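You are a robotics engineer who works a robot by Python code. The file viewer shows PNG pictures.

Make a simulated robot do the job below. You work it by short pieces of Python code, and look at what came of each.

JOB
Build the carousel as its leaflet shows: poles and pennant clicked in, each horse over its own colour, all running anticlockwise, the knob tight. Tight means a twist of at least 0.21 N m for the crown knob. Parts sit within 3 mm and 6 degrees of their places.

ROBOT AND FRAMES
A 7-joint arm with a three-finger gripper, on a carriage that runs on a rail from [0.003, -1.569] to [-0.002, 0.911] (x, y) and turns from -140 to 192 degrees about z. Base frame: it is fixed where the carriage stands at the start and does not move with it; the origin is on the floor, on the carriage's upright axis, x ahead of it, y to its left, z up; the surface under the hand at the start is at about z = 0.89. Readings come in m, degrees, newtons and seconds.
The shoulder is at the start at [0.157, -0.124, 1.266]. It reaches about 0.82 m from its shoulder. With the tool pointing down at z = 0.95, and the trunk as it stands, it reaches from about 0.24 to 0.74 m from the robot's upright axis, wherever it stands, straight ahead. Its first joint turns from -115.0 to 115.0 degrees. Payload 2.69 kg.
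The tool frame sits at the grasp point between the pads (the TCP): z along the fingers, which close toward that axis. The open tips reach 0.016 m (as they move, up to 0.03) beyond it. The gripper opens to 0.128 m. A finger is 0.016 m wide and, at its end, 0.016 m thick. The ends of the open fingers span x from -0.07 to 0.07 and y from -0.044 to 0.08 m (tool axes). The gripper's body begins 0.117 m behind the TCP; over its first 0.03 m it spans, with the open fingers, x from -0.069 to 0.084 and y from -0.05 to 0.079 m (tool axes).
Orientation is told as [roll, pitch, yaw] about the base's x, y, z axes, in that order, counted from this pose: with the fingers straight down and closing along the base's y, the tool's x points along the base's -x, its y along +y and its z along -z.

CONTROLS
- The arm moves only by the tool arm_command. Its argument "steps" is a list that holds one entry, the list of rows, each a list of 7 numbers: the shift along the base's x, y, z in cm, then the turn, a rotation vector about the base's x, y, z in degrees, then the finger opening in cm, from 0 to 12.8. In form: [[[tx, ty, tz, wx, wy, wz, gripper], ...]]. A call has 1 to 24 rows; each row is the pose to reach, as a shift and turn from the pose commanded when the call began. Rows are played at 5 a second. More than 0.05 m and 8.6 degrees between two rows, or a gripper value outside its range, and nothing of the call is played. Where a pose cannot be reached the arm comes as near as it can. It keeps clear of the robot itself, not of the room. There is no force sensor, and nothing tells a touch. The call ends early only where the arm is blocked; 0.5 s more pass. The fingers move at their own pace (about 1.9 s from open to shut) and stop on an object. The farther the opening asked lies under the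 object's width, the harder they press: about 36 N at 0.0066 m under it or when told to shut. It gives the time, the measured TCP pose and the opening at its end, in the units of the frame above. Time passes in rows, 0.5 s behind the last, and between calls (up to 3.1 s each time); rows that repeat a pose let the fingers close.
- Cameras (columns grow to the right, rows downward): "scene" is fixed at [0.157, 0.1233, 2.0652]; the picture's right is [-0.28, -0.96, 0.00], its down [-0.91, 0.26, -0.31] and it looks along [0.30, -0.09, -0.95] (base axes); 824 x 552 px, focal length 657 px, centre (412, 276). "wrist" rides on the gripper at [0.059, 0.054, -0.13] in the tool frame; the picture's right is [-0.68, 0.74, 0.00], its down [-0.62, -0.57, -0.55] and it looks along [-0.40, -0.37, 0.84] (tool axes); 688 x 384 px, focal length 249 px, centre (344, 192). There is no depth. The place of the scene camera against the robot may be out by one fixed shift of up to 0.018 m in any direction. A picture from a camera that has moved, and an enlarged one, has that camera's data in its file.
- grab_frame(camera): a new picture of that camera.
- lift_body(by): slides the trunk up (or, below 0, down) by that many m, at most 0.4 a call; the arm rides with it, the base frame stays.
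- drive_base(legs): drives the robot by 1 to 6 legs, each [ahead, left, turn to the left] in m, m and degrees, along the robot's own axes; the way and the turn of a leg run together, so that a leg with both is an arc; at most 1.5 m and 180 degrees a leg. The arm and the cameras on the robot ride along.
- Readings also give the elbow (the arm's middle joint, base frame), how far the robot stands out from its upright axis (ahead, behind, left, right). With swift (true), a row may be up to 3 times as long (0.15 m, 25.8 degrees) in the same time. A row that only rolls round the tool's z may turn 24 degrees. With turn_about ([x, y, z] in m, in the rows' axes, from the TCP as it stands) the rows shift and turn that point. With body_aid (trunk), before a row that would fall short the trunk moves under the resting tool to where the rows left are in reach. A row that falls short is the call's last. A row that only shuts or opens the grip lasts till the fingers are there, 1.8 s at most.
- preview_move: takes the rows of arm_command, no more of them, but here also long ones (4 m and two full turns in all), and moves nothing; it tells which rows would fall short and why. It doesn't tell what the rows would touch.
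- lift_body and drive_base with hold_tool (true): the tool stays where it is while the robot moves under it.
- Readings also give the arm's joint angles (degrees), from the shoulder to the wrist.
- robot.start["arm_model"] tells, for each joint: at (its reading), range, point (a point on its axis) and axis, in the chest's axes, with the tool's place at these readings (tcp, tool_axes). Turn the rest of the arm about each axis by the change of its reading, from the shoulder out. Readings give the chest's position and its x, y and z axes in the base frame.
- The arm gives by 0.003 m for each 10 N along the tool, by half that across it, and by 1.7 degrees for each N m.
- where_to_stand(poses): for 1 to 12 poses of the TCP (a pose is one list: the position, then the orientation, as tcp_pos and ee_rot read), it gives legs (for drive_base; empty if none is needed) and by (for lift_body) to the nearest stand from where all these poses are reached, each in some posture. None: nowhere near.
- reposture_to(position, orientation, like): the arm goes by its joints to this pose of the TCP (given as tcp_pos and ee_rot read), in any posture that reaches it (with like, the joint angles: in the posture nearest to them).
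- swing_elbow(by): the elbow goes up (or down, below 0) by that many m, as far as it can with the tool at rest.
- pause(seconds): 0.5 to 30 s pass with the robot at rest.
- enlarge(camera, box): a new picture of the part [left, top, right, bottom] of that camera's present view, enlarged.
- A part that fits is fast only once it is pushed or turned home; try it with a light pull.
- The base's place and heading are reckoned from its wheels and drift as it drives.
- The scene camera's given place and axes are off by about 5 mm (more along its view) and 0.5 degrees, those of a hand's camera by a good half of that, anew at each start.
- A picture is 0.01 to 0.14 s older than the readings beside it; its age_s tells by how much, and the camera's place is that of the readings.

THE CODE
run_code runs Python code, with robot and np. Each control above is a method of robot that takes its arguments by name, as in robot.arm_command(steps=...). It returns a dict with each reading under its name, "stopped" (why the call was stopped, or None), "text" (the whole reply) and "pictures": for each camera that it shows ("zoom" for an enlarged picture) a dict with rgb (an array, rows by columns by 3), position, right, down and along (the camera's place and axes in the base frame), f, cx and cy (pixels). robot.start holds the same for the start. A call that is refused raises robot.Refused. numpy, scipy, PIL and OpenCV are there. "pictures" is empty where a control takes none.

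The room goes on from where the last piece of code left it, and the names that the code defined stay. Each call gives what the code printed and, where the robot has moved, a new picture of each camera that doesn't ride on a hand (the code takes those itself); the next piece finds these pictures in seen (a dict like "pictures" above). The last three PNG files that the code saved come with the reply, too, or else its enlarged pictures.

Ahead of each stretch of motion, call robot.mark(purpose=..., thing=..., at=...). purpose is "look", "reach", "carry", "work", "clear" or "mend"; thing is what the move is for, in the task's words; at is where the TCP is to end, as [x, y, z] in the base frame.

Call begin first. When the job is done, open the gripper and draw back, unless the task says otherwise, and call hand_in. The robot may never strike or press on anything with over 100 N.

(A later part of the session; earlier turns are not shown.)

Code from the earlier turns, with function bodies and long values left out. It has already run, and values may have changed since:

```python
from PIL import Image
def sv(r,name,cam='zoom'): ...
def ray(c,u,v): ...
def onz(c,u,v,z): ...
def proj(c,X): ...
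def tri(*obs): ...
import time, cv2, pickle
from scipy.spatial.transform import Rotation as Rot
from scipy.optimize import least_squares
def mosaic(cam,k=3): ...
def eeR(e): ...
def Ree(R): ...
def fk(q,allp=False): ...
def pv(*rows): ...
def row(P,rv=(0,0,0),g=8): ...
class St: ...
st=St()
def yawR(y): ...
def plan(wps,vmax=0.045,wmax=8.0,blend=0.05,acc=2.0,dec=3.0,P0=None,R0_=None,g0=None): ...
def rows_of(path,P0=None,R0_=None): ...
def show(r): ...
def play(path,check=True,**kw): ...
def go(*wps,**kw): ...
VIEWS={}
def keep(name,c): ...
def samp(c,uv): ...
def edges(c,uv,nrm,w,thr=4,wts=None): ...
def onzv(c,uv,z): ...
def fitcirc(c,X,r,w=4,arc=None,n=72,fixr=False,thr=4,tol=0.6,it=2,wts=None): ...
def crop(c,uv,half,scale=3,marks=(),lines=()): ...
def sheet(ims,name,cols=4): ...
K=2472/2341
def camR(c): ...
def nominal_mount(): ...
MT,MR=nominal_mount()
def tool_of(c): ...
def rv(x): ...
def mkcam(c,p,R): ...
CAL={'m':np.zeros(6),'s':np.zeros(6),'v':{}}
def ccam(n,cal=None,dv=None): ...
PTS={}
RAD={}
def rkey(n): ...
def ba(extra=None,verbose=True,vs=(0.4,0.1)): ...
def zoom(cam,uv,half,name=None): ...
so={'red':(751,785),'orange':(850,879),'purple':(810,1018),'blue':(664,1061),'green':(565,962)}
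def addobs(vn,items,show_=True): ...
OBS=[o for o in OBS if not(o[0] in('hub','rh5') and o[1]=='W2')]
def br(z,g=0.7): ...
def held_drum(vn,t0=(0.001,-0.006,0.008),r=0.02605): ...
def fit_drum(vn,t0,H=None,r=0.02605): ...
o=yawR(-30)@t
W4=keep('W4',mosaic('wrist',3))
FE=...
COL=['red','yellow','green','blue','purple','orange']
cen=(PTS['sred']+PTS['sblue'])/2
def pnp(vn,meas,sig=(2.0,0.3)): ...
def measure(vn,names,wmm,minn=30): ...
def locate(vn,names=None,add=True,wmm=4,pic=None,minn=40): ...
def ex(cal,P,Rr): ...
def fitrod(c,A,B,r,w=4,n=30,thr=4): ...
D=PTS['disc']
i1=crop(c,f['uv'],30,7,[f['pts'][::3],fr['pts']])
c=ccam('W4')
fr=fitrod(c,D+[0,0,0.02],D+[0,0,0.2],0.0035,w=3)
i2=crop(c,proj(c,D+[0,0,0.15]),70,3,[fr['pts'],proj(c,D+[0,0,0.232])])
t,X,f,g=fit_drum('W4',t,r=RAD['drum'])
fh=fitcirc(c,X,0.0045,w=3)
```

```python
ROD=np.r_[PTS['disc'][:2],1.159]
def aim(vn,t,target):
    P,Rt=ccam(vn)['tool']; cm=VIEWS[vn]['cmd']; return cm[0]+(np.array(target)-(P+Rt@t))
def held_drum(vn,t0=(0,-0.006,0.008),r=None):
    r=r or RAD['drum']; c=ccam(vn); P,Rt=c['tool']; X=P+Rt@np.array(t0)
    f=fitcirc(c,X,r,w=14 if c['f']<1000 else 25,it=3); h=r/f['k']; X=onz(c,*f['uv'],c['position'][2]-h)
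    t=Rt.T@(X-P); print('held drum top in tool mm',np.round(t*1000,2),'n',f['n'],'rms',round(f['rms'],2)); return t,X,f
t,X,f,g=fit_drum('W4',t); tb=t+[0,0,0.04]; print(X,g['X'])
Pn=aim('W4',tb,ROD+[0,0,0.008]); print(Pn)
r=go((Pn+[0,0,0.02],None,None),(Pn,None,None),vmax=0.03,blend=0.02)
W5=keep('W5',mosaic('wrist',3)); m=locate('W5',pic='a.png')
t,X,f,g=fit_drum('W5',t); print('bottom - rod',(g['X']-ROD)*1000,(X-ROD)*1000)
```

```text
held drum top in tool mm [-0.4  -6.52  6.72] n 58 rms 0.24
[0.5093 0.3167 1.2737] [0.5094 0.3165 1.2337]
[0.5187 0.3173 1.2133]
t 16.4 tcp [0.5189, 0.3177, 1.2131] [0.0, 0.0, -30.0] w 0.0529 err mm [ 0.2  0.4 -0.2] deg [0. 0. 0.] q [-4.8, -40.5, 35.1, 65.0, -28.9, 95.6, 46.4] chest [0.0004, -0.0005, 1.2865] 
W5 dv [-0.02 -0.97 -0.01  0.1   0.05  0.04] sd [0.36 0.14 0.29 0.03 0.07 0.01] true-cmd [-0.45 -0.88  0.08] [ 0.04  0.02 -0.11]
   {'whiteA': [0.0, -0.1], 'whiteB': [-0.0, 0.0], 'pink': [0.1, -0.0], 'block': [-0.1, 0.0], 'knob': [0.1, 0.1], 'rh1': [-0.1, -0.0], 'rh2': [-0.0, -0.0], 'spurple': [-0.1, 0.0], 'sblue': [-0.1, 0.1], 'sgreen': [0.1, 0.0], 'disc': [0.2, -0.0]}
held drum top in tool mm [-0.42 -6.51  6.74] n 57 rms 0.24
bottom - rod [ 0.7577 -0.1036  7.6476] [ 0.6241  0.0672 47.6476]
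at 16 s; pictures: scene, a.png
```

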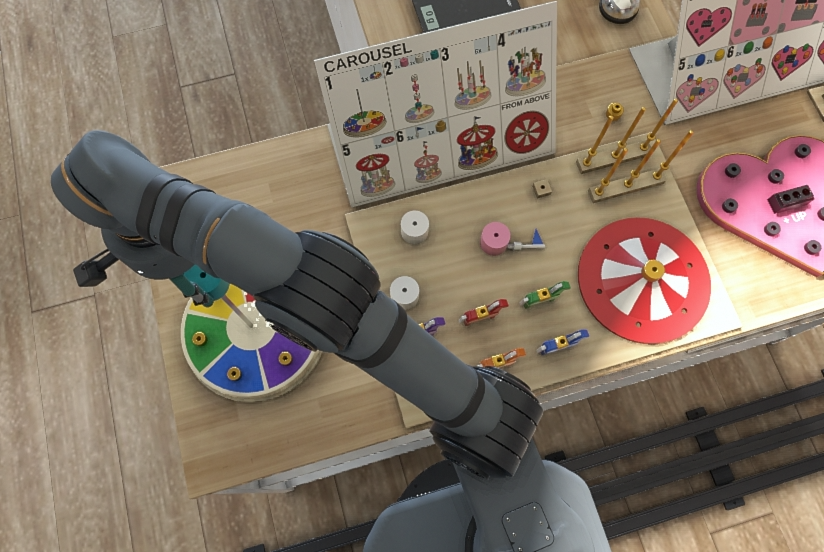

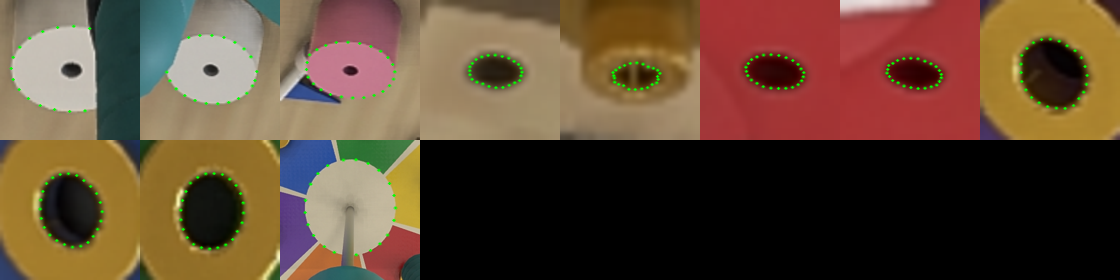

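```python
c=ccam('W5'); fr=fitrod(c,PTS['disc']+[0,0,0.02],PTS['disc']+[0,0,0.16],0.00385,w=3); print(np.round(fr['off']*1000,2),fr['side'][-1])
Pn=aim('W5',t+[0,0,0.04],ROD+[0,0,0.008]); print(Pn)
r=go((Pn-[0,0,0.002],None,None),(Pn-[0,0,0.022],None,None),vmax=0.008,blend=0.002,acc=1,dec=1)
dz=r['tcp_pos'][2]-st.P[2]
if dz<0.004:
    r=go(([Pn[0],Pn[1],1.075],None,None),vmax=0.03)
W6=keep('W6',mosaic('wrist',3)); m=locate('W6'); t6,X,f=held_drum('W6'); print((X-ROD)*1000)
Image.fromarray(cv2.resize(W6['rgb'],None,fx=0.6,fy=0.6,interpolation=cv2.INTER_AREA)).save('a.png')
```

```text
[0.63 0.43 0.33 0.25 0.2  0.29 0.28 0.24 0.19 0.19 0.26 0.24 0.2  0.25 0.25 0.23 0.2  0.27 0.25 0.2  0.2  0.24 0.2  0.18 0.23 0.19 0.11 0.17 0.33
 0.37] [-0.9707 -0.2403  0.    ]
[0.5181 0.3172 1.2137]
t 17.5 tcp [0.5187, 0.3183, 1.1934] [0.1, 0.0, -30.2] w 0.0529 err mm [0.6 1.1 1.7] deg [ 0.09 -0.05 -0.2 ] q [-3.0, -42.9, 36.3, 68.3, -26.6, 89.9, 49.3] chest [0.0005, -0.0006, 1.2865] 
t 19.2 tcp [0.5172, 0.3171, 1.0754] [0.0, 0.0, -30.2] w 0.05 err mm [-0.9 -0.1  0.4] deg [ 0.   0.  -0.2] q [5.4, -53.2, 47.6, 76.1, -18.1, 66.2, 59.9] chest [0.0003, -0.0006, 1.2873] 
W6 dv [-0.68 -2.07  0.23 -0.14  0.04 -0.09] sd [0.23 0.06 0.18 0.02 0.09 0.01] true-cmd [-1.78 -3.14 -0.28] [-0.18  0.22 -0.18]
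   {'whiteB': [0.3, -0.4], 'pink': [0.2, -0.0], 'block': [-0.0, 0.2], 'rh1': [-0.1, -0.0], 'rh2': [-0.1, 0.1], 'spurple': [-0.4, 0.0], 'sblue': [-0.0, 0.1], 'sgreen': [0.1, 0.2], 'disc': [0.0, -0.2]}
held drum top in tool mm [ 4.07 -0.07 -5.31] n 9 rms 0.2
[ -1.9564   5.5589 -78.9636]
at 19 s; pictures: scene, a.png
```

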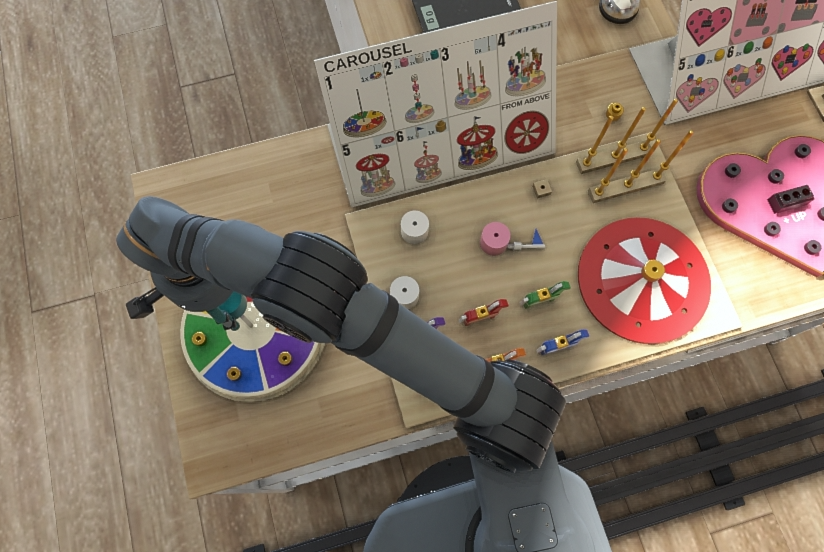

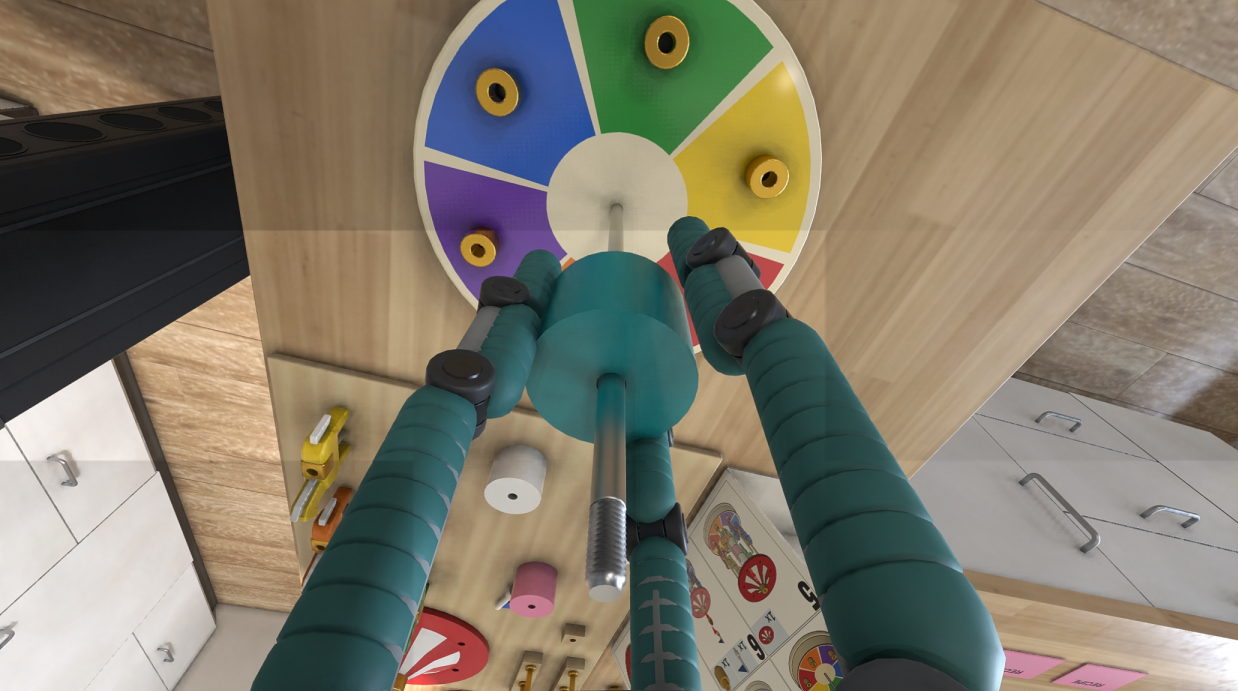

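```python
c=ccam('W6'); P,Rt=c['tool']
for z in (1.08,1.085,1.09): print(z,(onz(c,611/0.6,383/0.6,z)-ROD)*1000)
X=onz(c,611/0.6,383/0.6,1.085); t6,X,f=held_drum('W6',Rt.T@(X-P)); print((X-ROD)*1000)
az=np.degrees(np.arctan2(*(c['position']-X)[[1,0]])); g=fitcirc(c,X-[0,0,0.04],RAD['drum'],w=6,arc=(az-50,az+45),fixr=True); print((g['X']-ROD)*1000)
fr=fitrod(c,X+[0,0,0.008],np.r_[X[:2],1.155],0.0039,w=8); print(np.round(fr['off']*1000,2),np.round(fr['r']*1000,2))
ft=fitcirc(c,ROD,0.003,w=8); print(ft['X'],ft['r'])
Image.fromarray(crop(c,(1020,720),350,1.5,[f['pts'],g['pts'],fr['pts'],ft['pts']])).save('a.png')
S2=keep('S2',mosaic('scene',3)); cs=ccam('S2')
for n in('sblue','spurple','sgreen'):
    f=fitcirc(cs,PTS[n],0.0043,w=3); print(n,(f['X']-PTS[n])*1000,f['n'])
zs=zoom('scene',(215,310),45); Image.fromarray(br(zs)).save('b.png')
```

```text
1.08 [  3.6119 -14.2175 -79.    ]
1.085 [  2.5953 -10.4252 -74.    ]
1.09 [  1.5788  -6.6329 -69.    ]
held drum top in tool mm [ -1.56  -4.78 -23.05] n 35 rms 0.36
[  0.6064  -1.2869 -61.2113]
[   0.5243   -0.272  -101.2113]
[ 0.19  0.17  0.19  0.18  0.2   0.16  0.12  0.09  0.26  0.24  0.19  0.2   0.18  0.19  0.18  0.2   0.2   0.19  0.2   0.2   0.51  0.17  0.22  0.2
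  0.22  0.22  0.22  0.21  0.13 -0.11] [4.07 4.04 4.05 4.03 4.03 4.03 3.97 3.93 4.09 4.12 4.06 4.08 4.06 4.07 4.04 4.05 4.05 4.03 4.03 4.04 3.67 4.02 3.9  3.96 3.98 3.89 3.97 4.01 3.96
 4.31]
[0.5138 0.3107 1.159 ] 0.003024202985857937
sblue [0.1883 0.4823 0.    ] 72
spurple [0.2614 0.5068 0.    ] 72
sgreen [0.2723 0.4689 0.    ] 72
at 19 s; pictures: a.png, b.png
```

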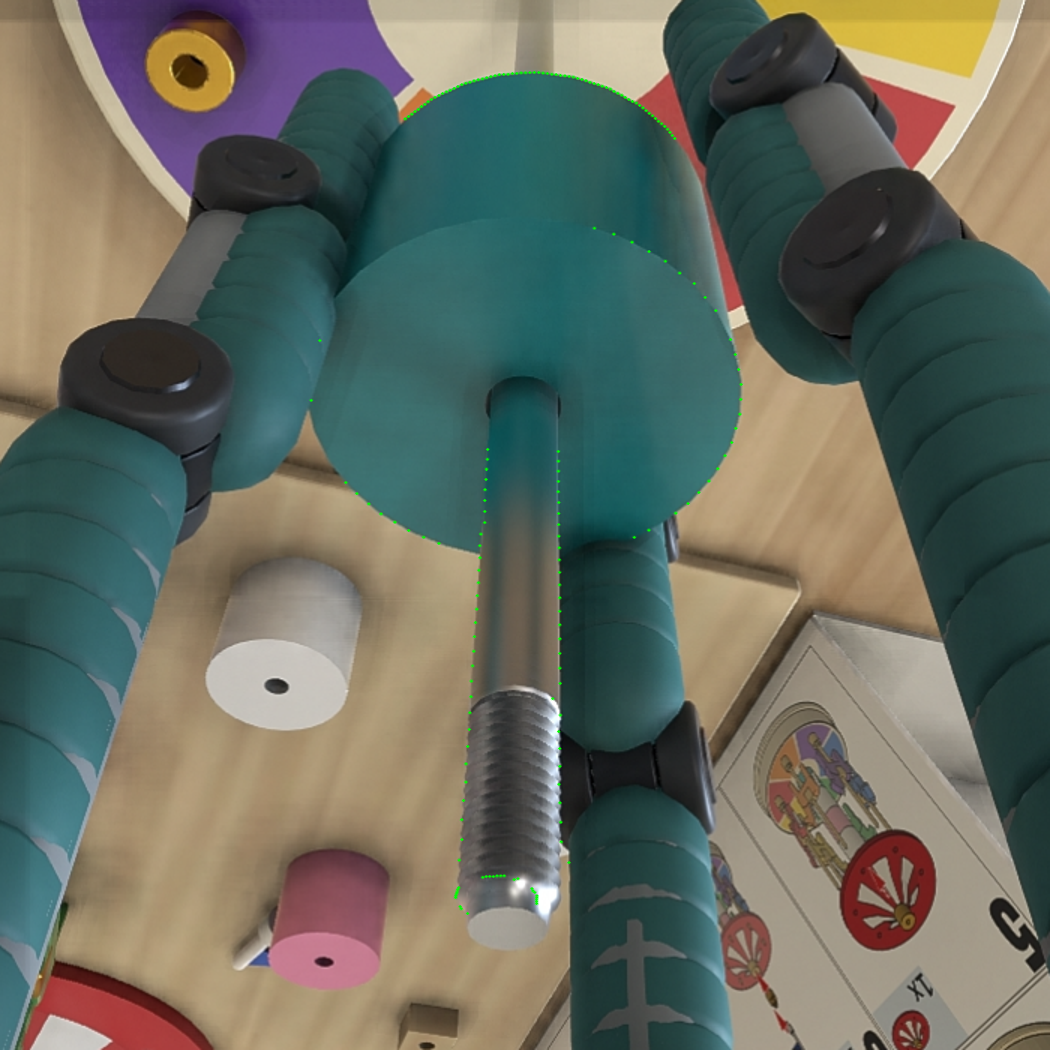

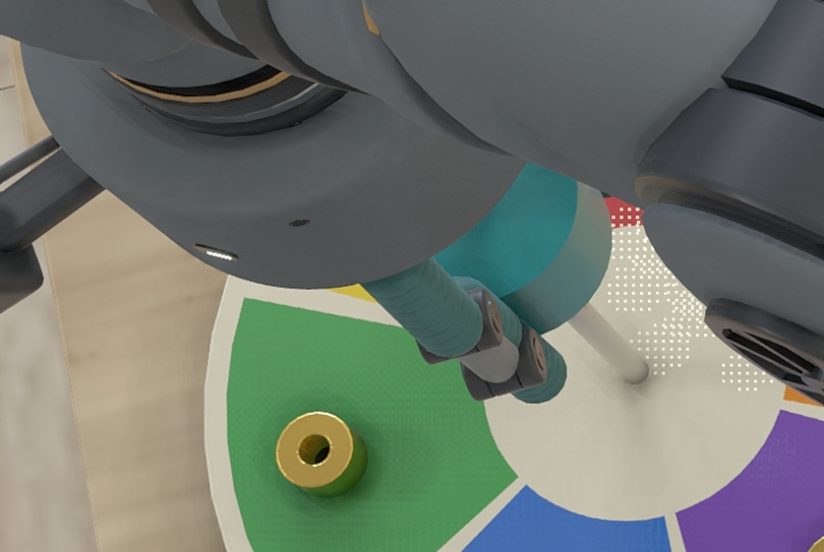

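```python
c=ccam('W6'); uv=(1020-350+507/1.5,720-350+928/1.5)
for z in (1.157,1.159,1.161,1.163): print(z,(onz(c,*uv,z)-ROD)*1000)
ft=fitcirc(c,onz(c,*uv,1.16),0.0028,w=3); print(ft['X'],ft['r'],ft['n'])
zr=zoom('wrist',(337,300),36,'Wz6'); CAL['v']['Wz6']=CAL['v']['W6']
Image.fromarray(zr['rgb']).save('a.png')
for n in ['W0','W1','W2','W3','W4','W5','W6']:
    P,Rt=ccam(n)['tool']; cm=VIEWS[n]['cmd']; print(n,np.round((P-cm[0])*1000,2),np.round(Rot.from_matrix(Rt@cm[1].T).as_rotvec(degrees=True),2),'read-cmd',np.round((VIEWS[n]['read']['tcp_pos']-cm[0])*1000,1),'cam-cmd',np.round((tool_of(VIEWS[n])[0]-cm[0])*1000,1))
```

```text
1.157 [ 1.9094 -7.2057 -2.    ]
1.159 [ 0.917  -3.5312  0.    ]
1.161 [-0.0754  0.1433  2.    ]
1.163 [-1.0679  3.8178  4.    ]
[0.5153 0.3087 1.16  ] 0.0030205079656263397 66
W0 [ 0.41  0.35 -0.1 ] [ 0.05  0.03 -0.06] read-cmd [-0.3 -0.1  0.2] cam-cmd [0.2 0.1 1.4]
W1 [-0.87  0.46  1.07] [ 0.24  0.04 -0.16] read-cmd [-1.   0.5  0.3] cam-cmd [-1.6  0.6 -0.9]
W2 [0.48 0.27 0.37] [ 0.06  0.01 -0.13] read-cmd [ 1.4  0.5 -0.5] cam-cmd [0.6 1.1 0.6]
W3 [-0.11  0.65  0.67] [ 0.07 -0.01 -0.09] read-cmd [1.  1.2 1. ] cam-cmd [0.3 0.8 0.5]
W4 [-0.95 -0.97  0.41] [ 0.03  0.11 -0.14] read-cmd [-1.2  0.8  1.4] cam-cmd [-0.5 -1.9  0.4]
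W5 [-0.45 -0.88  0.08] [ 0.04  0.02 -0.11] read-cmd [ 0.2  0.4 -0.2] cam-cmd [-0.4  0.1  0.1]
W6 [-1.78 -3.14 -0.28] [-0.18  0.22 -0.18] read-cmd [-0.9 -0.1  0.4] cam-cmd [-1.1 -1.1 -0.5]
at 19 s; pictures: a.png
```

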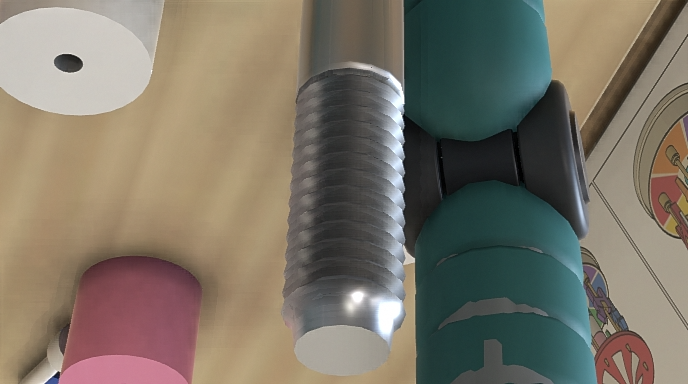

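```python
ROD=np.r_[PTS['disc'][:2],1.1607]
p=plan([(st.P+[-0.001,-0.0018,-0.02],None,None)],vmax=0.012,acc=1,dec=1)
p.append((p[-1][0],p[-1][1],7.6))
r=play(p)
robot.mark(purpose='reach',thing='white drum',at=[PTS['whiteB'][0],PTS['whiteB'][1],0.94])
B=PTS['whiteB']
r=go(([st.P[0],st.P[1],1.235],None,None),([0.505,0.16,1.22],0,None),([B[0],B[1],1.01],30,None),blend=[0.035,0.1])
W7=keep('W7',mosaic('wrist',3)); m=locate('W7')
Image.fromarray(cv2.resize(W7['rgb'],None,fx=0.6,fy=0.6,interpolation=cv2.INTER_AREA)).save('a.png')
zs=zoom('scene',(250,320),80); Image.fromarray(zs['rgb']).save('b.png')
```

```text
t 20.4 tcp [0.5174, 0.317, 1.0552] [0.1, 0.0, -30.2] w 0.0759 err mm [0.3 1.6 0.2] deg [ 0.09 -0.05 -0.2 ] q [6.2, -54.1, 49.6, 77.0, -16.9, 62.6, 61.1] chest [0.0002, -0.0002, 1.287] 
t 24.0 tcp [0.5011, 0.0322, 1.0093] [0.0, 0.2, 29.9] w 0.0753 err mm [ 2.2 -0.6 -0.7] deg [-0.1   0.17 -0.1 ] q [38.4, -60.9, 39.6, 114.4, -7.9, 30.3, -15.0] chest [0.0009, 0.0008, 1.2845] 
W7 dv [-0.54 -0.8  -0.12 -0.04  0.03 -0.08] sd [0.08 0.06 0.1  0.02 0.03 0.01] true-cmd [ 1.25 -0.54 -1.03] [-0.17  0.21 -0.28]
   {'whiteA': [0.2, -0.1], 'whiteB': [-0.0, -0.2], 'pink': [-0.0, -0.1], 'block': [0.0, -0.0], 'knob': [-0.3, -0.0], 'hgreen': [0.2, 0.3], 'hred': [-0.2, 0.2], 'rh1': [-0.1, -0.3], 'sorange': [10.5, -18.1]}
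at 24 s; pictures: scene, a.png, b.png
```

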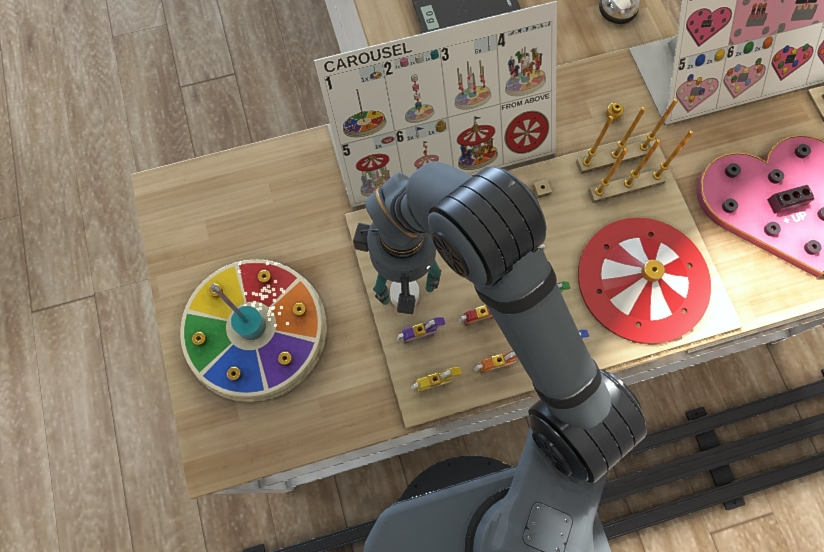

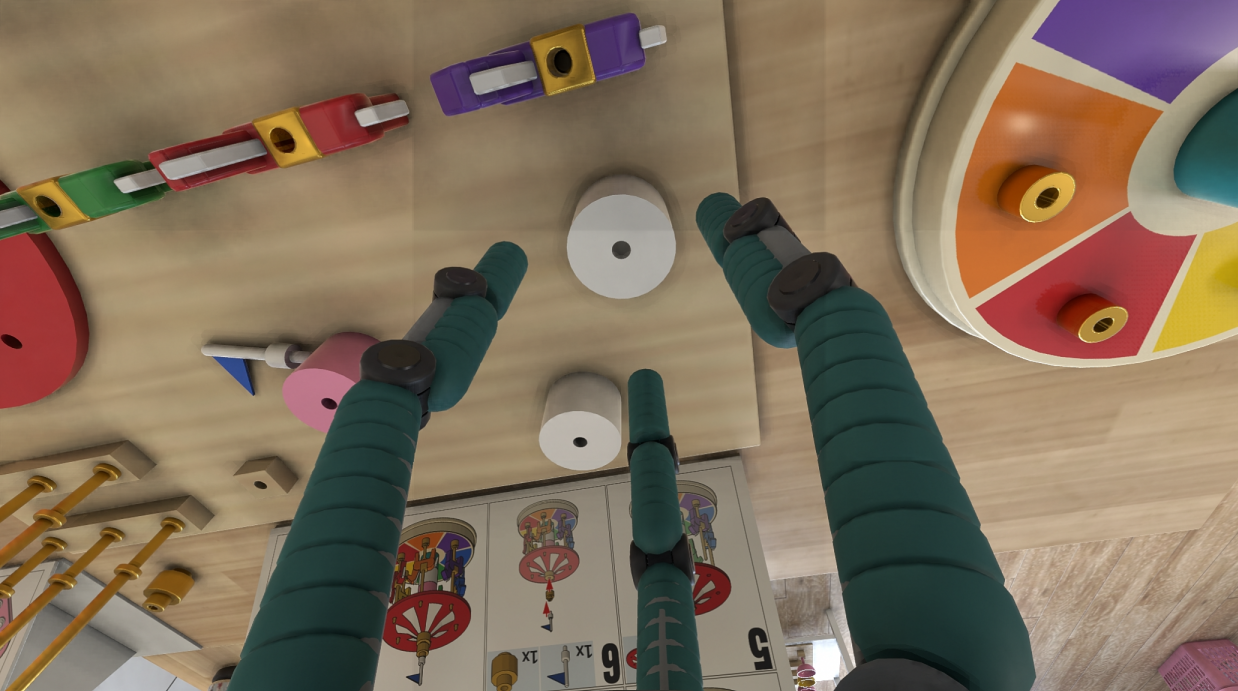

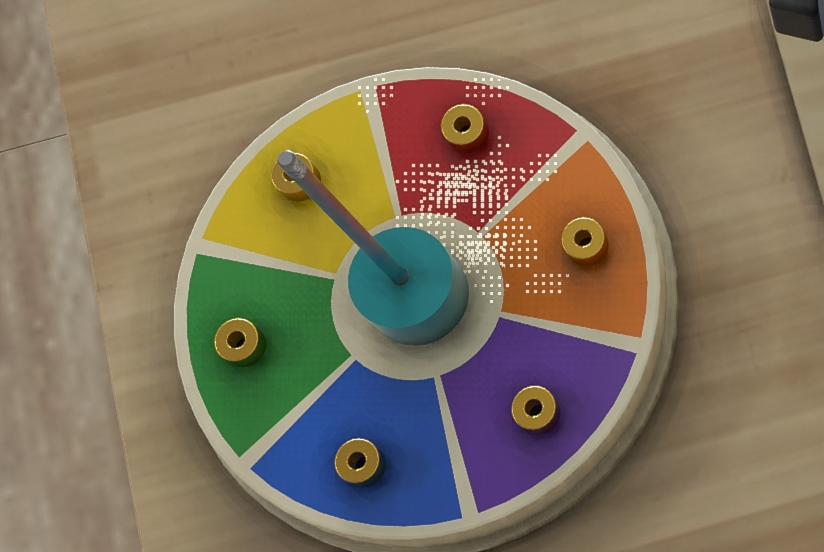

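```python
def tool_of(c):
    Rt=camR(c)@MR.T; Pc=c['position']-Rt@MT; rd=c['read']; cm=c['cmd']
    w_=[0.3,0.3,0.4] if c.get('free',True) else [0.5,0.5,0]
    return w_[0]*Pc+w_[1]*np.array(rd['tcp_pos'])+w_[2]*cm[0], Rot.from_matrix(np.array([Rt,eeR(rd['ee_rot']),cm[1]])).mean(weights=[0.45,0.45,0.1 if c.get('free',True) else 0]).as_matrix()
for n,c in VIEWS.items(): c.pop('_tool',None)
VIEWS['W6']['free']=False; VIEWS['W6']['sig']=[3,3,3,.4,.4,.4]
OBS[:]=[o for o in OBS if not(o[1] in('W6','W7') and (o[0][0]=='s' or o[0]=='disc'))]
ba(ex,vs=(0.6,0.08),verbose=False)
for v in CAL['v']: print(v,CAL['v'][v])
SR=np.mean([abs(complex(*(PTS['s'+n]-PTS['disc'])[:2])) for n in('green','blue','purple')]); print('socket R',SR,PTS['disc'],PTS['sblue'],PTS['whiteB'])
CAR={'x':PTS['disc'][:2].copy(),'a':np.angle(np.mean([complex(*(PTS['s'+n]-PTS['disc'])[:2])*np.exp(-1j*np.pi/3*COL.index(n)) for n in('green','blue','purple')])),'zs':PTS['sblue'][2],'zp':PTS['disc'][2]}
print(CAR,np.degrees(CAR['a']))
def sock(n,z=None):
    a=CAR['a']+np.pi/3*COL.index(n); return np.r_[CAR['x']+SR*np.array([np.cos(a),np.sin(a)]),CAR['zs'] if z is None else z]
def scene_sockets(name):
    z=zoom('scene',(250,325),85,name); c=ccam(name); out={}
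    for n in COL:
        f=fitcirc(c,sock(n),0.0043,w=4)
        if f and f['n']>55 and abs(f['r']-0.0043)<0.0004: out[n]=f['X']; print(n,np.round((f['X']-sock(n))*1000,2),f['n'])
    return out
c=ccam('S1')
for n in COL:
    f=fitcirc(c,sock(n),0.0043,w=3); print('S1',n,np.round((f['X']-sock(n))*1000,2),f['n'])
o=scene_sockets('S3'); c=ccam('S3'); f=fitcirc(c,np.r_[CAR['x'],CAR['zp']+0.04],0.026,w=5); print('teal',(f['X'][:2]-CAR['x'])*1000,f['r'])
```

```text
chi2 23.04497613864684 177
mount [-1.2061 -0.9477 -0.4974  0.001   0.1757  0.3097] +- [0.6803 0.6861 2.9386 0.0463 0.0532 0.0761]
scene [10.8712 -3.8197 -8.5414 -0.1598  0.0309 -0.1989] +- [1.9772 1.8616 3.1133 0.0781 0.0942 0.0732]
{'drum': np.float64(25.95), 'disc': np.float64(44.21)}
W0 [ 0.2038  0.1199 -0.403   0.0278 -0.0362  0.0104]
W1 [ 0.1532  0.0122  1.0345 -0.0026  0.0075 -0.0333]
W2 [ 0.0977 -0.3202 -0.0405 -0.0065 -0.0215  0.0669]
Wz2 [-0.4051 -0.3314 -1.022  -0.002   0.0032  0.0334]
W3 [-0.2635 -0.0246  0.0014  0.0458 -0.0002 -0.0231]
W4 [-0.3205  0.3304  0.0575 -0.0283  0.0396  0.0437]
W5 [ 0.1485 -0.0638  0.1596  0.0187 -0.0013 -0.0011]
W6 [-0.1639 -0.7603  0.0024 -0.2033  0.0536 -0.02  ]
Wz6 [-0.6803 -2.0728  0.2303 -0.1363  0.0411 -0.0896]
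W7 [-0.0488 -0.0127 -0.6306 -0.0353  0.0021 -0.087 ]
socket R 0.08996492407341065 [0.5151 0.3114 0.9221] [0.4366 0.3552 0.9369] [0.4989 0.0332 0.935 ]
{'x': array([0.5151, 0.3114]), 'a': np.float64(-0.5081657493118088), 'zs': np.float64(0.9369352374764744), 'zp': np.float64(0.9220587534402338)} -29.115752728669662
S1 red [0.14 0.01 0.  ] 72
S1 yellow [-0.02  0.3   0.  ] 43
S1 green [0.02 0.04 0.  ] 72
S1 blue [-0.03  0.01  0.  ] 72
S1 purple [0.05 0.03 0.  ] 72
S1 orange [0.09 0.04 0.  ] 72
red [0.34 0.51 0.  ] 72
green [0.22 0.52 0.  ] 72
blue [0.19 0.5  0.  ] 72
purple [0.22 0.48 0.  ] 72
orange [0.32 0.48 0.  ] 72
teal [-0.4352  0.0195] 0.0258578527058849
at 24 s; pictures: 171_zoom.png
```

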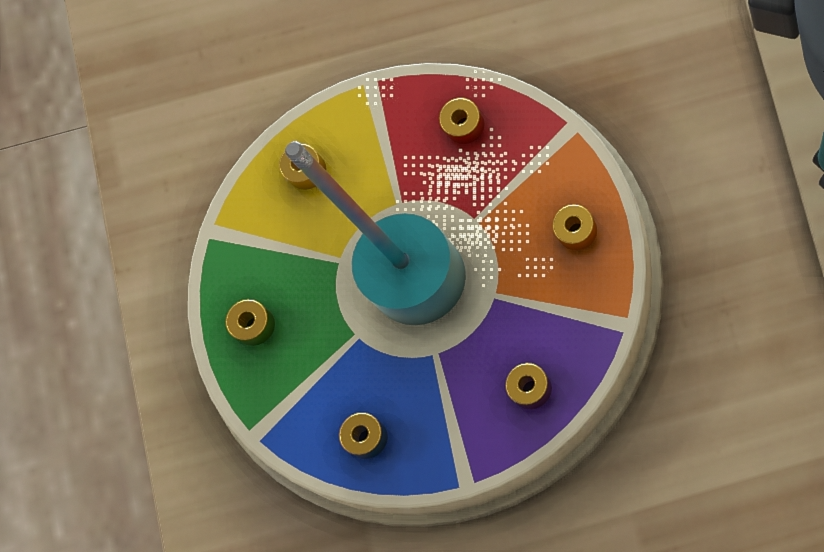

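```python
def upd_car(out):
    ns=list(out); 
    def f(x): 
        return np.concatenate([(x[:2]/1000+SR*np.array([np.cos(x[2]+np.pi/3*COL.index(n)),np.sin(x[2]+np.pi/3*COL.index(n))])-out[n][:2])*1000 for n in ns])
    o=least_squares(f,np.r_[CAR['x']*1000,CAR['a']]); print('carousel moved',np.round(o.x[:2]-CAR['x']*1000,2),np.round(np.degrees(o.x[2]-CAR['a']),2),'res',np.abs(o.fun).max().round(2))
    CAR['x']=o.x[:2]/1000; CAR['a']=o.x[2]; sync_car()
def sync_car():
    global ROD
    for n in COL: PTS['s'+n]=sock(n)
    PTS['disc']=np.r_[CAR['x'],CAR['zp']]; ROD=np.r_[CAR['x'],CAR['zp']+0.2376]
upd_car(o)
B=PTS['whiteB']; Pn=aim('W7',np.zeros(3),B+[0,0,0.006]); print(Pn)
p=plan([(Pn+[0,0,0.03],None,None),(Pn,None,7.0)],vmax=0.03,blend=0.02)
p.append((p[-1][0],p[-1][1],4.4))
r=play(p); FE.pop('whiteB')
W8=keep('W8',mosaic('wrist',3)); m=locate('W8',add=False)
t,X,f=held_drum('W8',(0,-0.003,0.006)); print('moved',(X-B)*1000)
Image.fromarray(crop(W8,f['uv'],250,2,[f['pts']])).save('a.png')
```

```text
carousel moved [0.25 0.5 ] 0.02 res 0.07
[0.4977 0.0333 0.9421]
t 26.9 tcp [0.4984, 0.035, 0.9424] [-0.3, -0.1, 29.8] w 0.0481 err mm [0.7 1.7 0.3] deg [-0.21 -0.24 -0.2 ] q [39.0, -61.9, 51.1, 113.3, -5.1, 17.9, -10.8] chest [0.0008, 0.0008, 1.2845] 
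W8 dv [ 1.03 -1.   -0.11  0.02  0.04  0.03] sd [0.04 0.09 0.03 0.02 0.04 0.02] true-cmd [ 0.94 -0.1  -0.38] [-0.11 -0.12 -0.18]
   {'whiteA': [0.0, 0.0], 'pink': [-0.1, 0.0], 'block': [0.1, 0.0], 'hred': [0.0, -0.0], 'sorange': [-0.0, 0.0]}
held drum top in tool mm [-0.56 -0.47  6.95] n 52 rms 0.19
moved [ 0.5131 -0.1061 -0.2213]
at 27 s; pictures: scene, a.png
```

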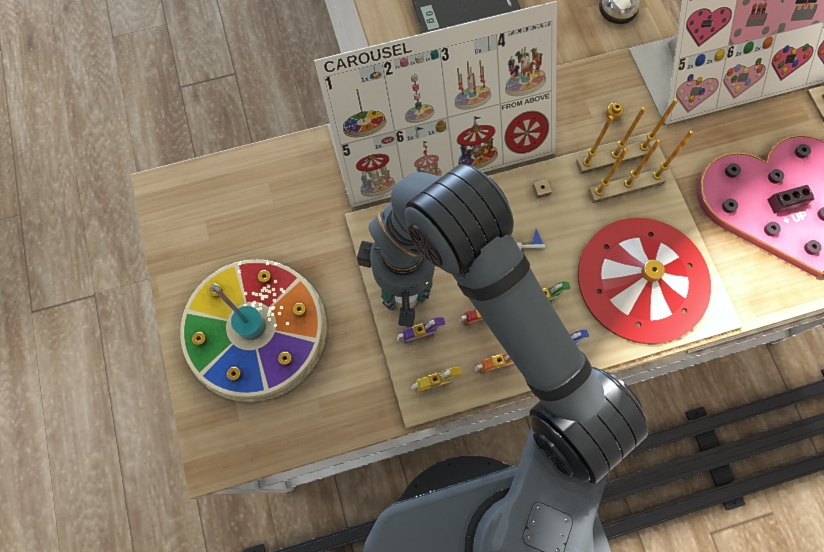

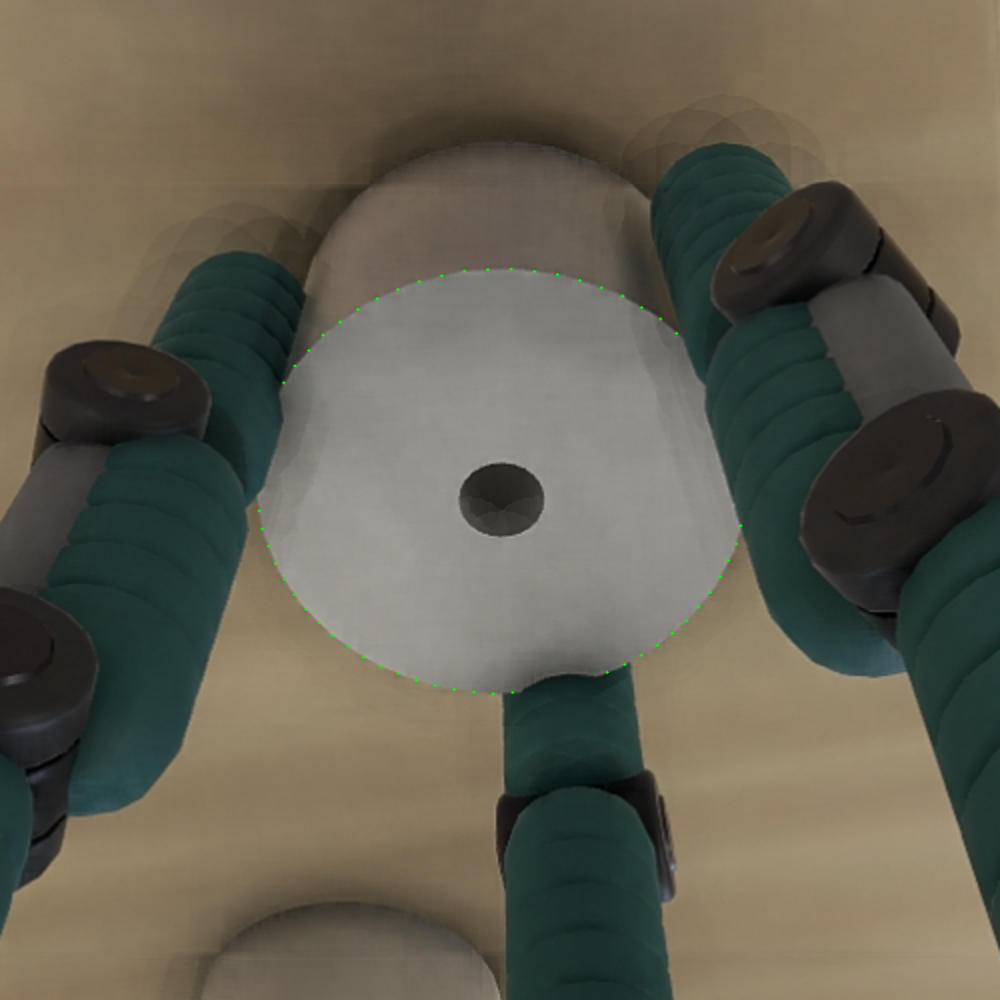

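```python
def bias(vn):
    return ccam(vn)['tool'][0]-VIEWS[vn]['cmd'][0]
print(bias('W5')*1000,bias('W4')*1000)
def drum_over(t,yaw,via):
    Pn=ROD+[0,0,0.008]-yawR(yaw)@(t+[0,0,0.04])-bias('W5')
    go(*via,(Pn+[0,0,0.03],yaw,None),(Pn,None,None),blend=[0.08]*len(via)+[0.03])
def drum_check(vn,t):
    keep(vn,mosaic('wrist',3)); m=locate(vn,add=False)
    t,X,f,g=fit_drum(vn,t,r=RAD['drum']); print('bottom - rod',np.round((g['X']-ROD)*1000,2),'top',np.round((X-ROD)*1000,2))
    c=ccam(vn); fr=fitrod(c,ROD-[0,0,0.11],ROD-[0,0,0.06],0.004,w=3,n=10); print('rod side off',np.round(fr['off']*1000,2),fr['side'][-1])
    return t
robot.mark(purpose='carry',thing='white drum',at=[ROD[0],ROD[1],1.055])
drum_over(t,30,[([B[0],B[1]+0.01,1.06],None,None),([0.507,0.18,1.235],None,None)])
FE.pop('disc'); t=drum_check('W9',t)
Image.fromarray(cv2.resize(VIEWS['W9']['rgb'],None,fx=0.6,fy=0.6,interpolation=cv2.INTER_AREA)).save('a.png')
```

```text
[0.0729 0.072  0.1236] [-0.824   0.0191  0.5951]
t 30.3 tcp [0.5142, 0.313, 1.2156] [-0.3, -0.1, 29.8] w 0.0481 err mm [-0.4  1.1  1.1] deg [-0.21 -0.24 -0.2 ] q [-1.3, -45.0, 34.9, 65.1, -29.1, 95.7, -12.4] chest [0.0005, 0.0005, 1.2848] 
W9 dv [ 0.33 -0.1  -0.45  0.06  0.02 -0.02] sd [0.21 0.14 0.25 0.03 0.04 0.01] true-cmd [ 0.11  0.85 -0.35] [-0.09 -0.14 -0.19]
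   {'whiteA': [0.2, 0.1], 'pink': [0.0, 0.0], 'block': [0.1, 0.0], 'knob': [-0.1, -0.0], 'hgreen': [0.1, 0.0], 'hred': [-0.4, -0.1], 'rh1': [0.1, -0.1], 'sorange': [0.1, -0.2], 'spurple': [-0.0, 0.1], 'sblue': [0.0, 0.2], 'sgreen': [-0.0, -0.1]}
held drum top in tool mm [-0.62 -0.5   6.9 ] n 52 rms 0.2
bottom - rod [0.13 0.71 7.58] top [ 0.11  0.77 47.58]
rod side off [ 0.04  0.03  0.01  0.11  0.06 -0.01] [-0.2314 -0.9729  0.    ]
at 30 s; pictures: scene, a.png
```

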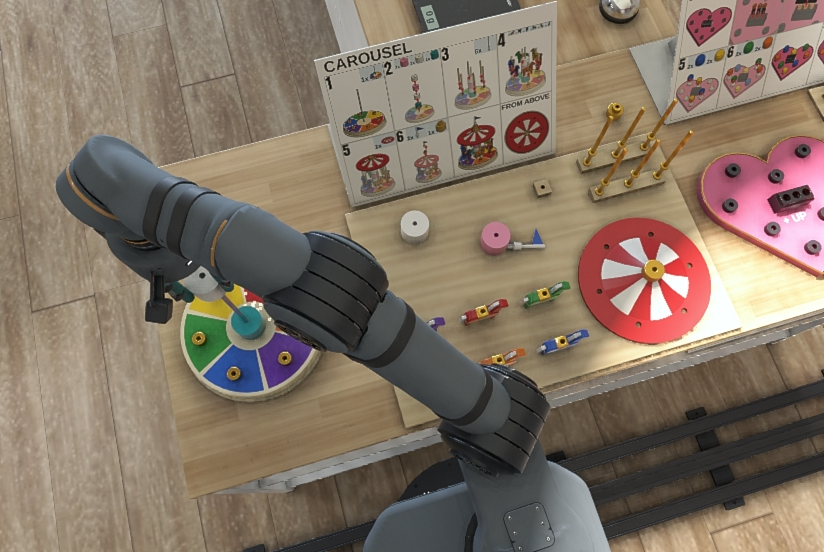

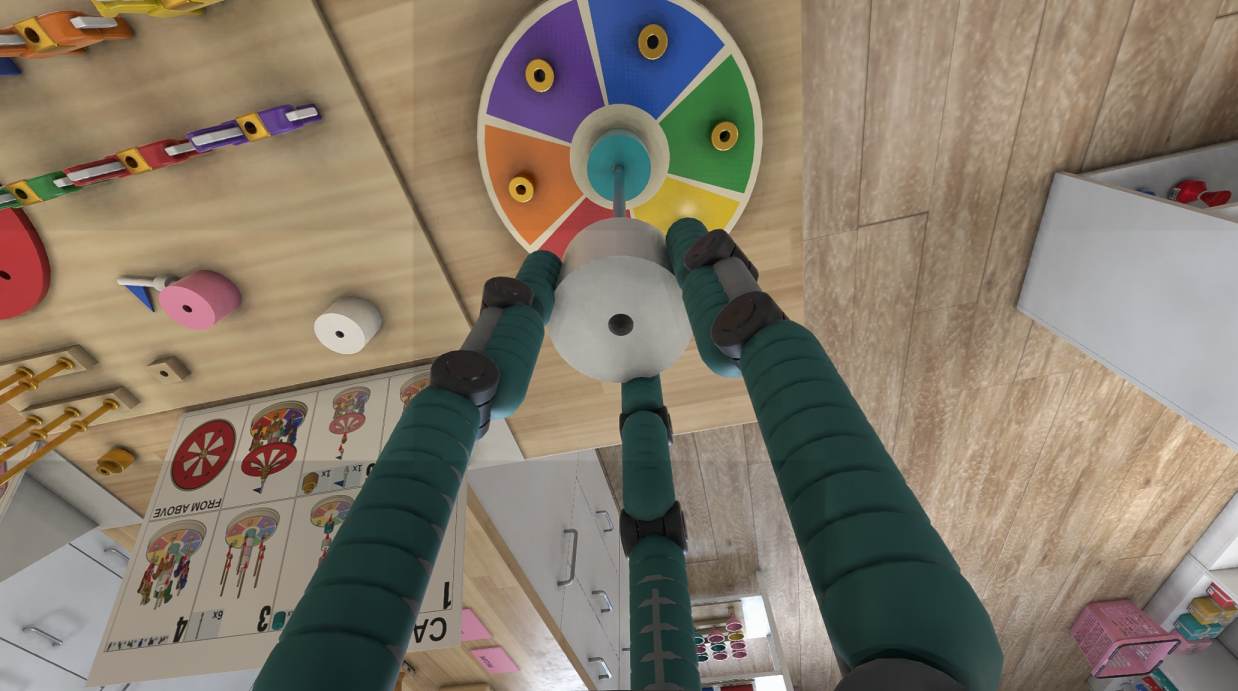

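```python
Pn=aim('W9',t+[0,0,0.04],ROD+[0,0,0.008]); print(Pn)
r=go((Pn-[0,0,0.002],None,None),(Pn-[0,0,0.022],None,None),vmax=0.008,blend=0.002,acc=1,dec=1)
t2=drum_check('W10',t)
```

```text
[0.5144 0.3112 1.2149]
t 31.5 tcp [0.5136, 0.3129, 1.1929] [-0.3, -0.1, 29.9] w 0.0481 err mm [-0.8  1.7 -0. ] deg [-0.21 -0.24 -0.1 ] q [0.7, -47.5, 36.2, 68.2, -26.8, 90.2, -9.7] chest [0.0004, 0.0004, 1.2848] 
W10 dv [ 0.82 -0.84 -0.23  0.02  0.11 -0.04] sd [0.29 0.17 0.26 0.03 0.06 0.01] true-cmd [ 0.62  0.1  -0.15] [-0.13 -0.08 -0.15]
   {'whiteA': [-0.0, 0.1], 'pink': [0.1, -0.1], 'block': [0.1, -0.0], 'knob': [-0.0, 0.0], 'hred': [-0.1, -0.0], 'sorange': [-0.0, -0.2], 'spurple': [-0.1, 0.1], 'sblue': [0.0, 0.2], 'sgreen': [0.0, -0.1]}
held drum top in tool mm [-0.65 -0.52  6.95] n 53 rms 0.19
bottom - rod [  0.41  -0.78 -13.85] top [ 0.45 -0.71 26.15]
rod side off [0.   0.01 0.01] [-0.2158 -0.9764  0.    ]
at 32 s; pictures: scene, 207_zoom.png, 208_zoom.png, 209_zoom.png
```

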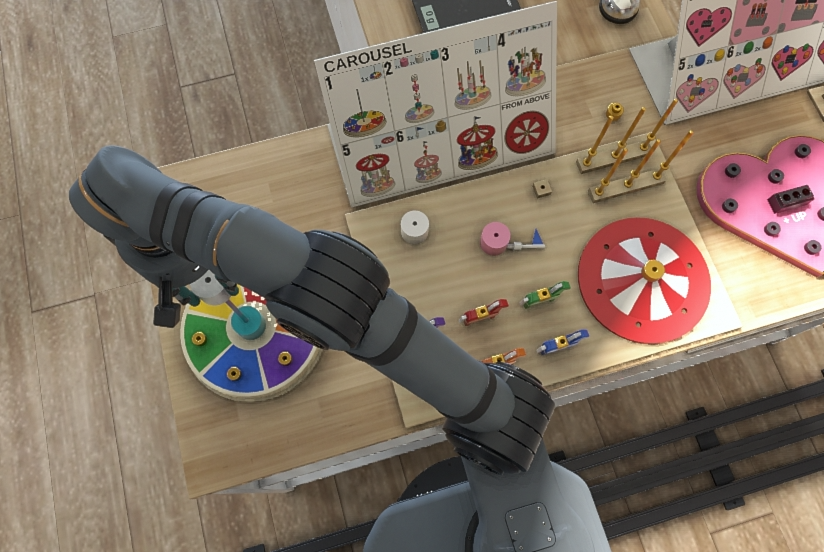

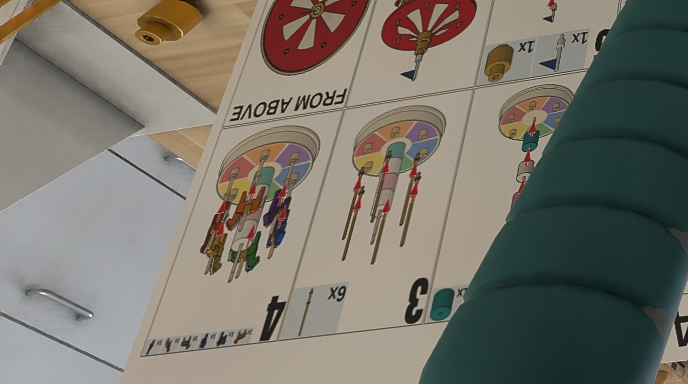

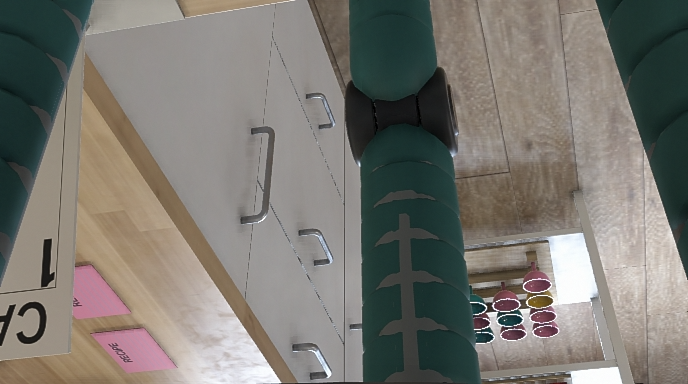

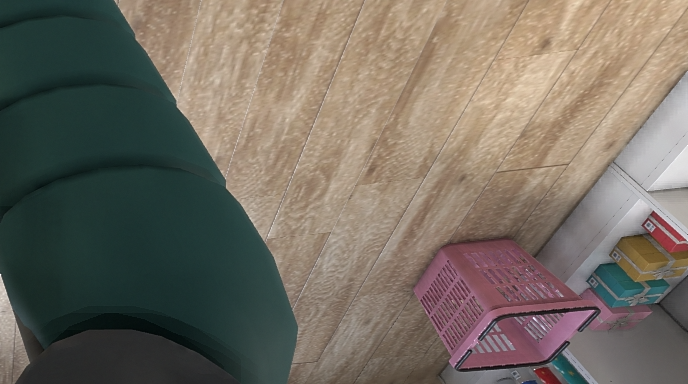

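```python
def tiny(): Image.fromarray(np.zeros((2,2,3),np.uint8)).save('t.png')
def small(c,name='a.png',s=0.6): Image.fromarray(cv2.resize(c['rgb'],None,fx=s,fy=s,interpolation=cv2.INTER_AREA)).save(name)
p=plan([([Pn[0]-0.0003,Pn[1]+0.0005,1.053],None,None)],vmax=0.018)
p.append((p[-1][0],p[-1][1],7.6))
r=play(p)
B=PTS['pink']
robot.mark(purpose='reach',thing='pink drum',at=[B[0],B[1],0.942])
print('pennant',onz(ccam('S1'),1440*K,700*K,0.90),onz(ccam('S1'),1549*K,701*K,0.90),onz(ccam('S1'),1523*K,647*K,0.897),B)
r=go(([st.P[0],st.P[1],1.235],None,None),([0.53,0.10,1.22],None,None),([B[0],B[1],1.06],20,None),([B[0],B[1],1.01],20,None),blend=[0.035,0.12,0.04])
keep('W11',mosaic('wrist',3)); m=locate('W11',add=False); small(VIEWS['W11'])
upd_car(scene_sockets('S4'))
```

```text
t 34.4 tcp [0.5136, 0.3122, 1.0537] [-0.2, 0.0, 29.8] w 0.076 err mm [-0.5  0.5  0.7] deg [-0.17 -0.1  -0.2 ] q [7.8, -56.1, 49.3, 77.8, -16.9, 61.9, 1.9] chest [0.0004, 0.0004, 1.2848] 
pennant [ 0.5379 -0.1781  0.9   ] [ 0.517  -0.2473  0.9   ] [ 0.5592 -0.2447  0.897 ] [ 0.5533 -0.1576  0.9351]
t 38.6 tcp [0.5526, -0.157, 1.009] [0.1, -0.1, 19.9] w 0.076 err mm [-0.7  0.6 -1. ] deg [ 0.13 -0.06 -0.1 ] q [48.0, -42.1, 45.6, 100.1, -10.1, 39.8, -36.3] chest [-0.0004, 0.0004, 1.2866] 
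W11 dv [ 0.89 -0.02 -0.37  0.11  0.08 -0.01] sd [0.11 0.08 0.08 0.03 0.05 0.02] true-cmd [ 1.   -0.08 -0.62] [ 0.14  0.08 -0.1 ]
   {'whiteA': [-0.0, 0.0], 'pink': [-0.0, -0.0], 'block': [-0.0, 0.1], 'rh0': [-0.0, -0.1], 'rh1': [0.1, -0.0], 'rh2': [0.0, 0.0]}
red [ 0.08 -0.03  0.  ] 72
green [0.01 0.01 0.  ] 72
blue [-0.05  0.02  0.  ] 72
purple [-0.05 -0.    0.  ] 72
orange [ 0.03 -0.03  0.  ] 72
carousel moved [ 0.   -0.01] 0.0 res 0.07
at 39 s; pictures: scene, a.png
```

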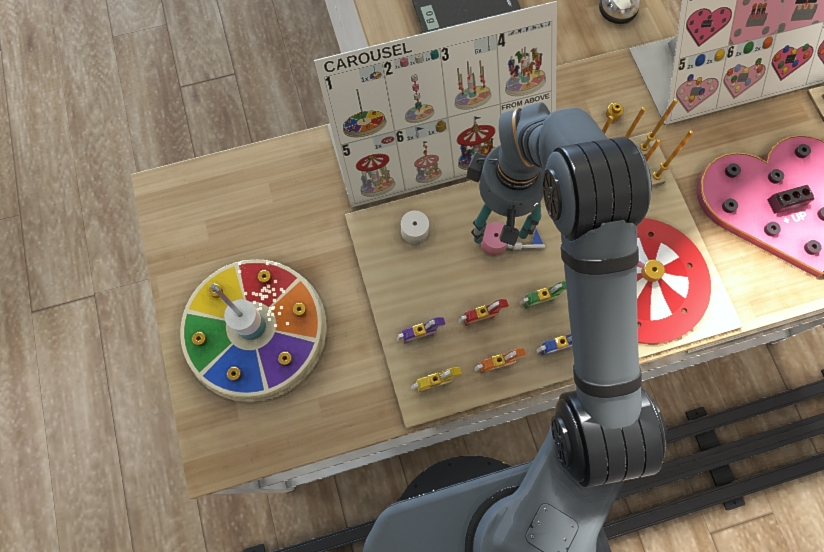

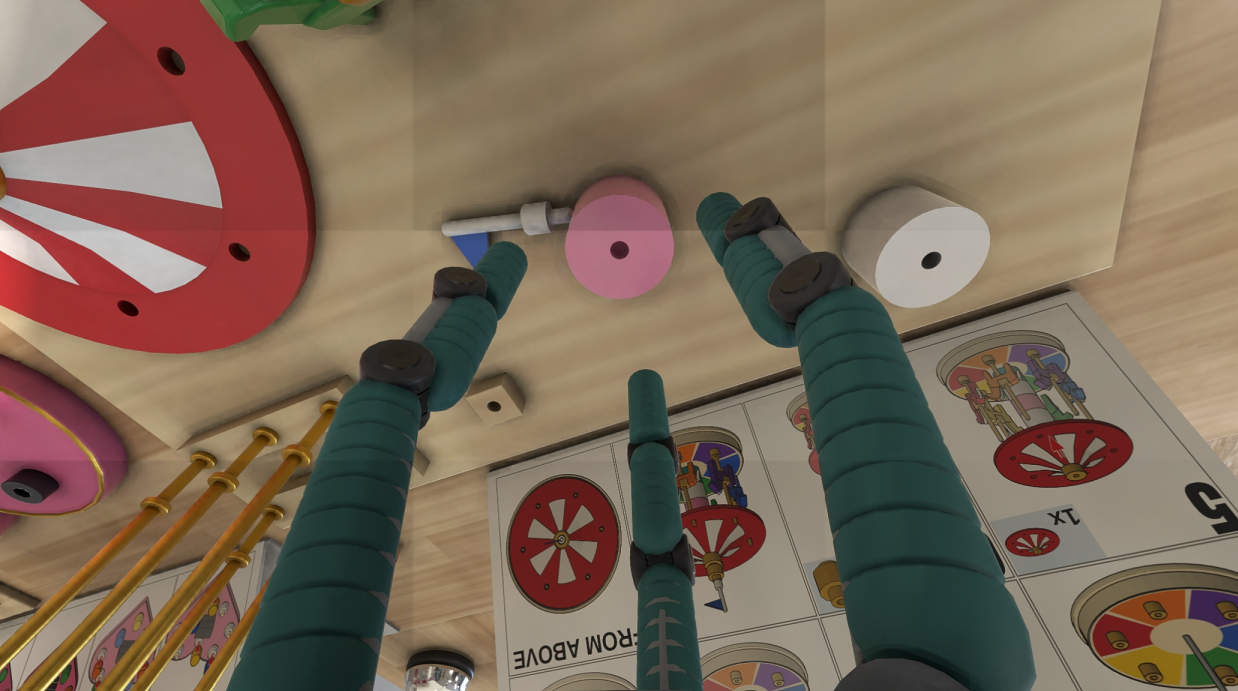

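```python
za=zoom('wrist',(314,302),48); zb=zoom('wrist',(400,290),60); zp=zoom('wrist',(283,128),32,'Wz11'); CAL['v']['Wz11']=CAL['v']['W11']
sheet([br(za),br(zb),br(zp)],'b.png',2)
Pn=B+[0,0,0.009]-bias('W11')*0.7; print(Pn)
p=plan([(Pn+[0,0,0.025],-15,None),(Pn,None,7.0)],vmax=0.02,blend=0.02)
p.append((p[-1][0],p[-1][1],4.4))
r=play(p); FE.pop('pink')
keep('W12',mosaic('wrist',3)); m=locate('W12',add=False)
t,X,f=held_drum('W12',(0,0,0.009)); print('moved',(X-B)*1000)
Image.fromarray(crop(VIEWS['W12'],f['uv'],300,1.2,[f['pts']])).save('a.png')
```

```text
[ 0.5526 -0.1576  0.9445]
t 41.9 tcp [0.5521, -0.1568, 0.944] [0.0, 0.0, -15.0] w 0.0489 err mm [-0.5  0.8 -0.5] deg [0. 0. 0.] q [47.5, -41.4, 55.3, 99.1, -7.5, 29.6, 1.4] chest [-0.0001, -0.0013, 1.2854] 
W12 dv [ 0.47 -0.05 -0.4   0.09 -0.04  0.02] sd [0.05 0.04 0.04 0.02 0.03 0.01] true-cmd [ 0.36  0.2  -0.6 ] [ 0.05 -0.04 -0.01]
   {'whiteA': [-0.0, -0.0], 'hub': [-0.4, 0.1], 'hgreen': [0.1, 0.0], 'rh0': [-0.1, -0.0], 'rh1': [0.0, -0.1], 'rh2': [0.2, 0.0], 'rh3': [0.0, -0.1], 'rh4': [0.1, 0.0]}
held drum top in tool mm [0.26 0.71 8.92] n 43 rms 0.23
moved [-0.3972  1.0112 -0.0819]
at 42 s; pictures: scene, b.png, a.png
```

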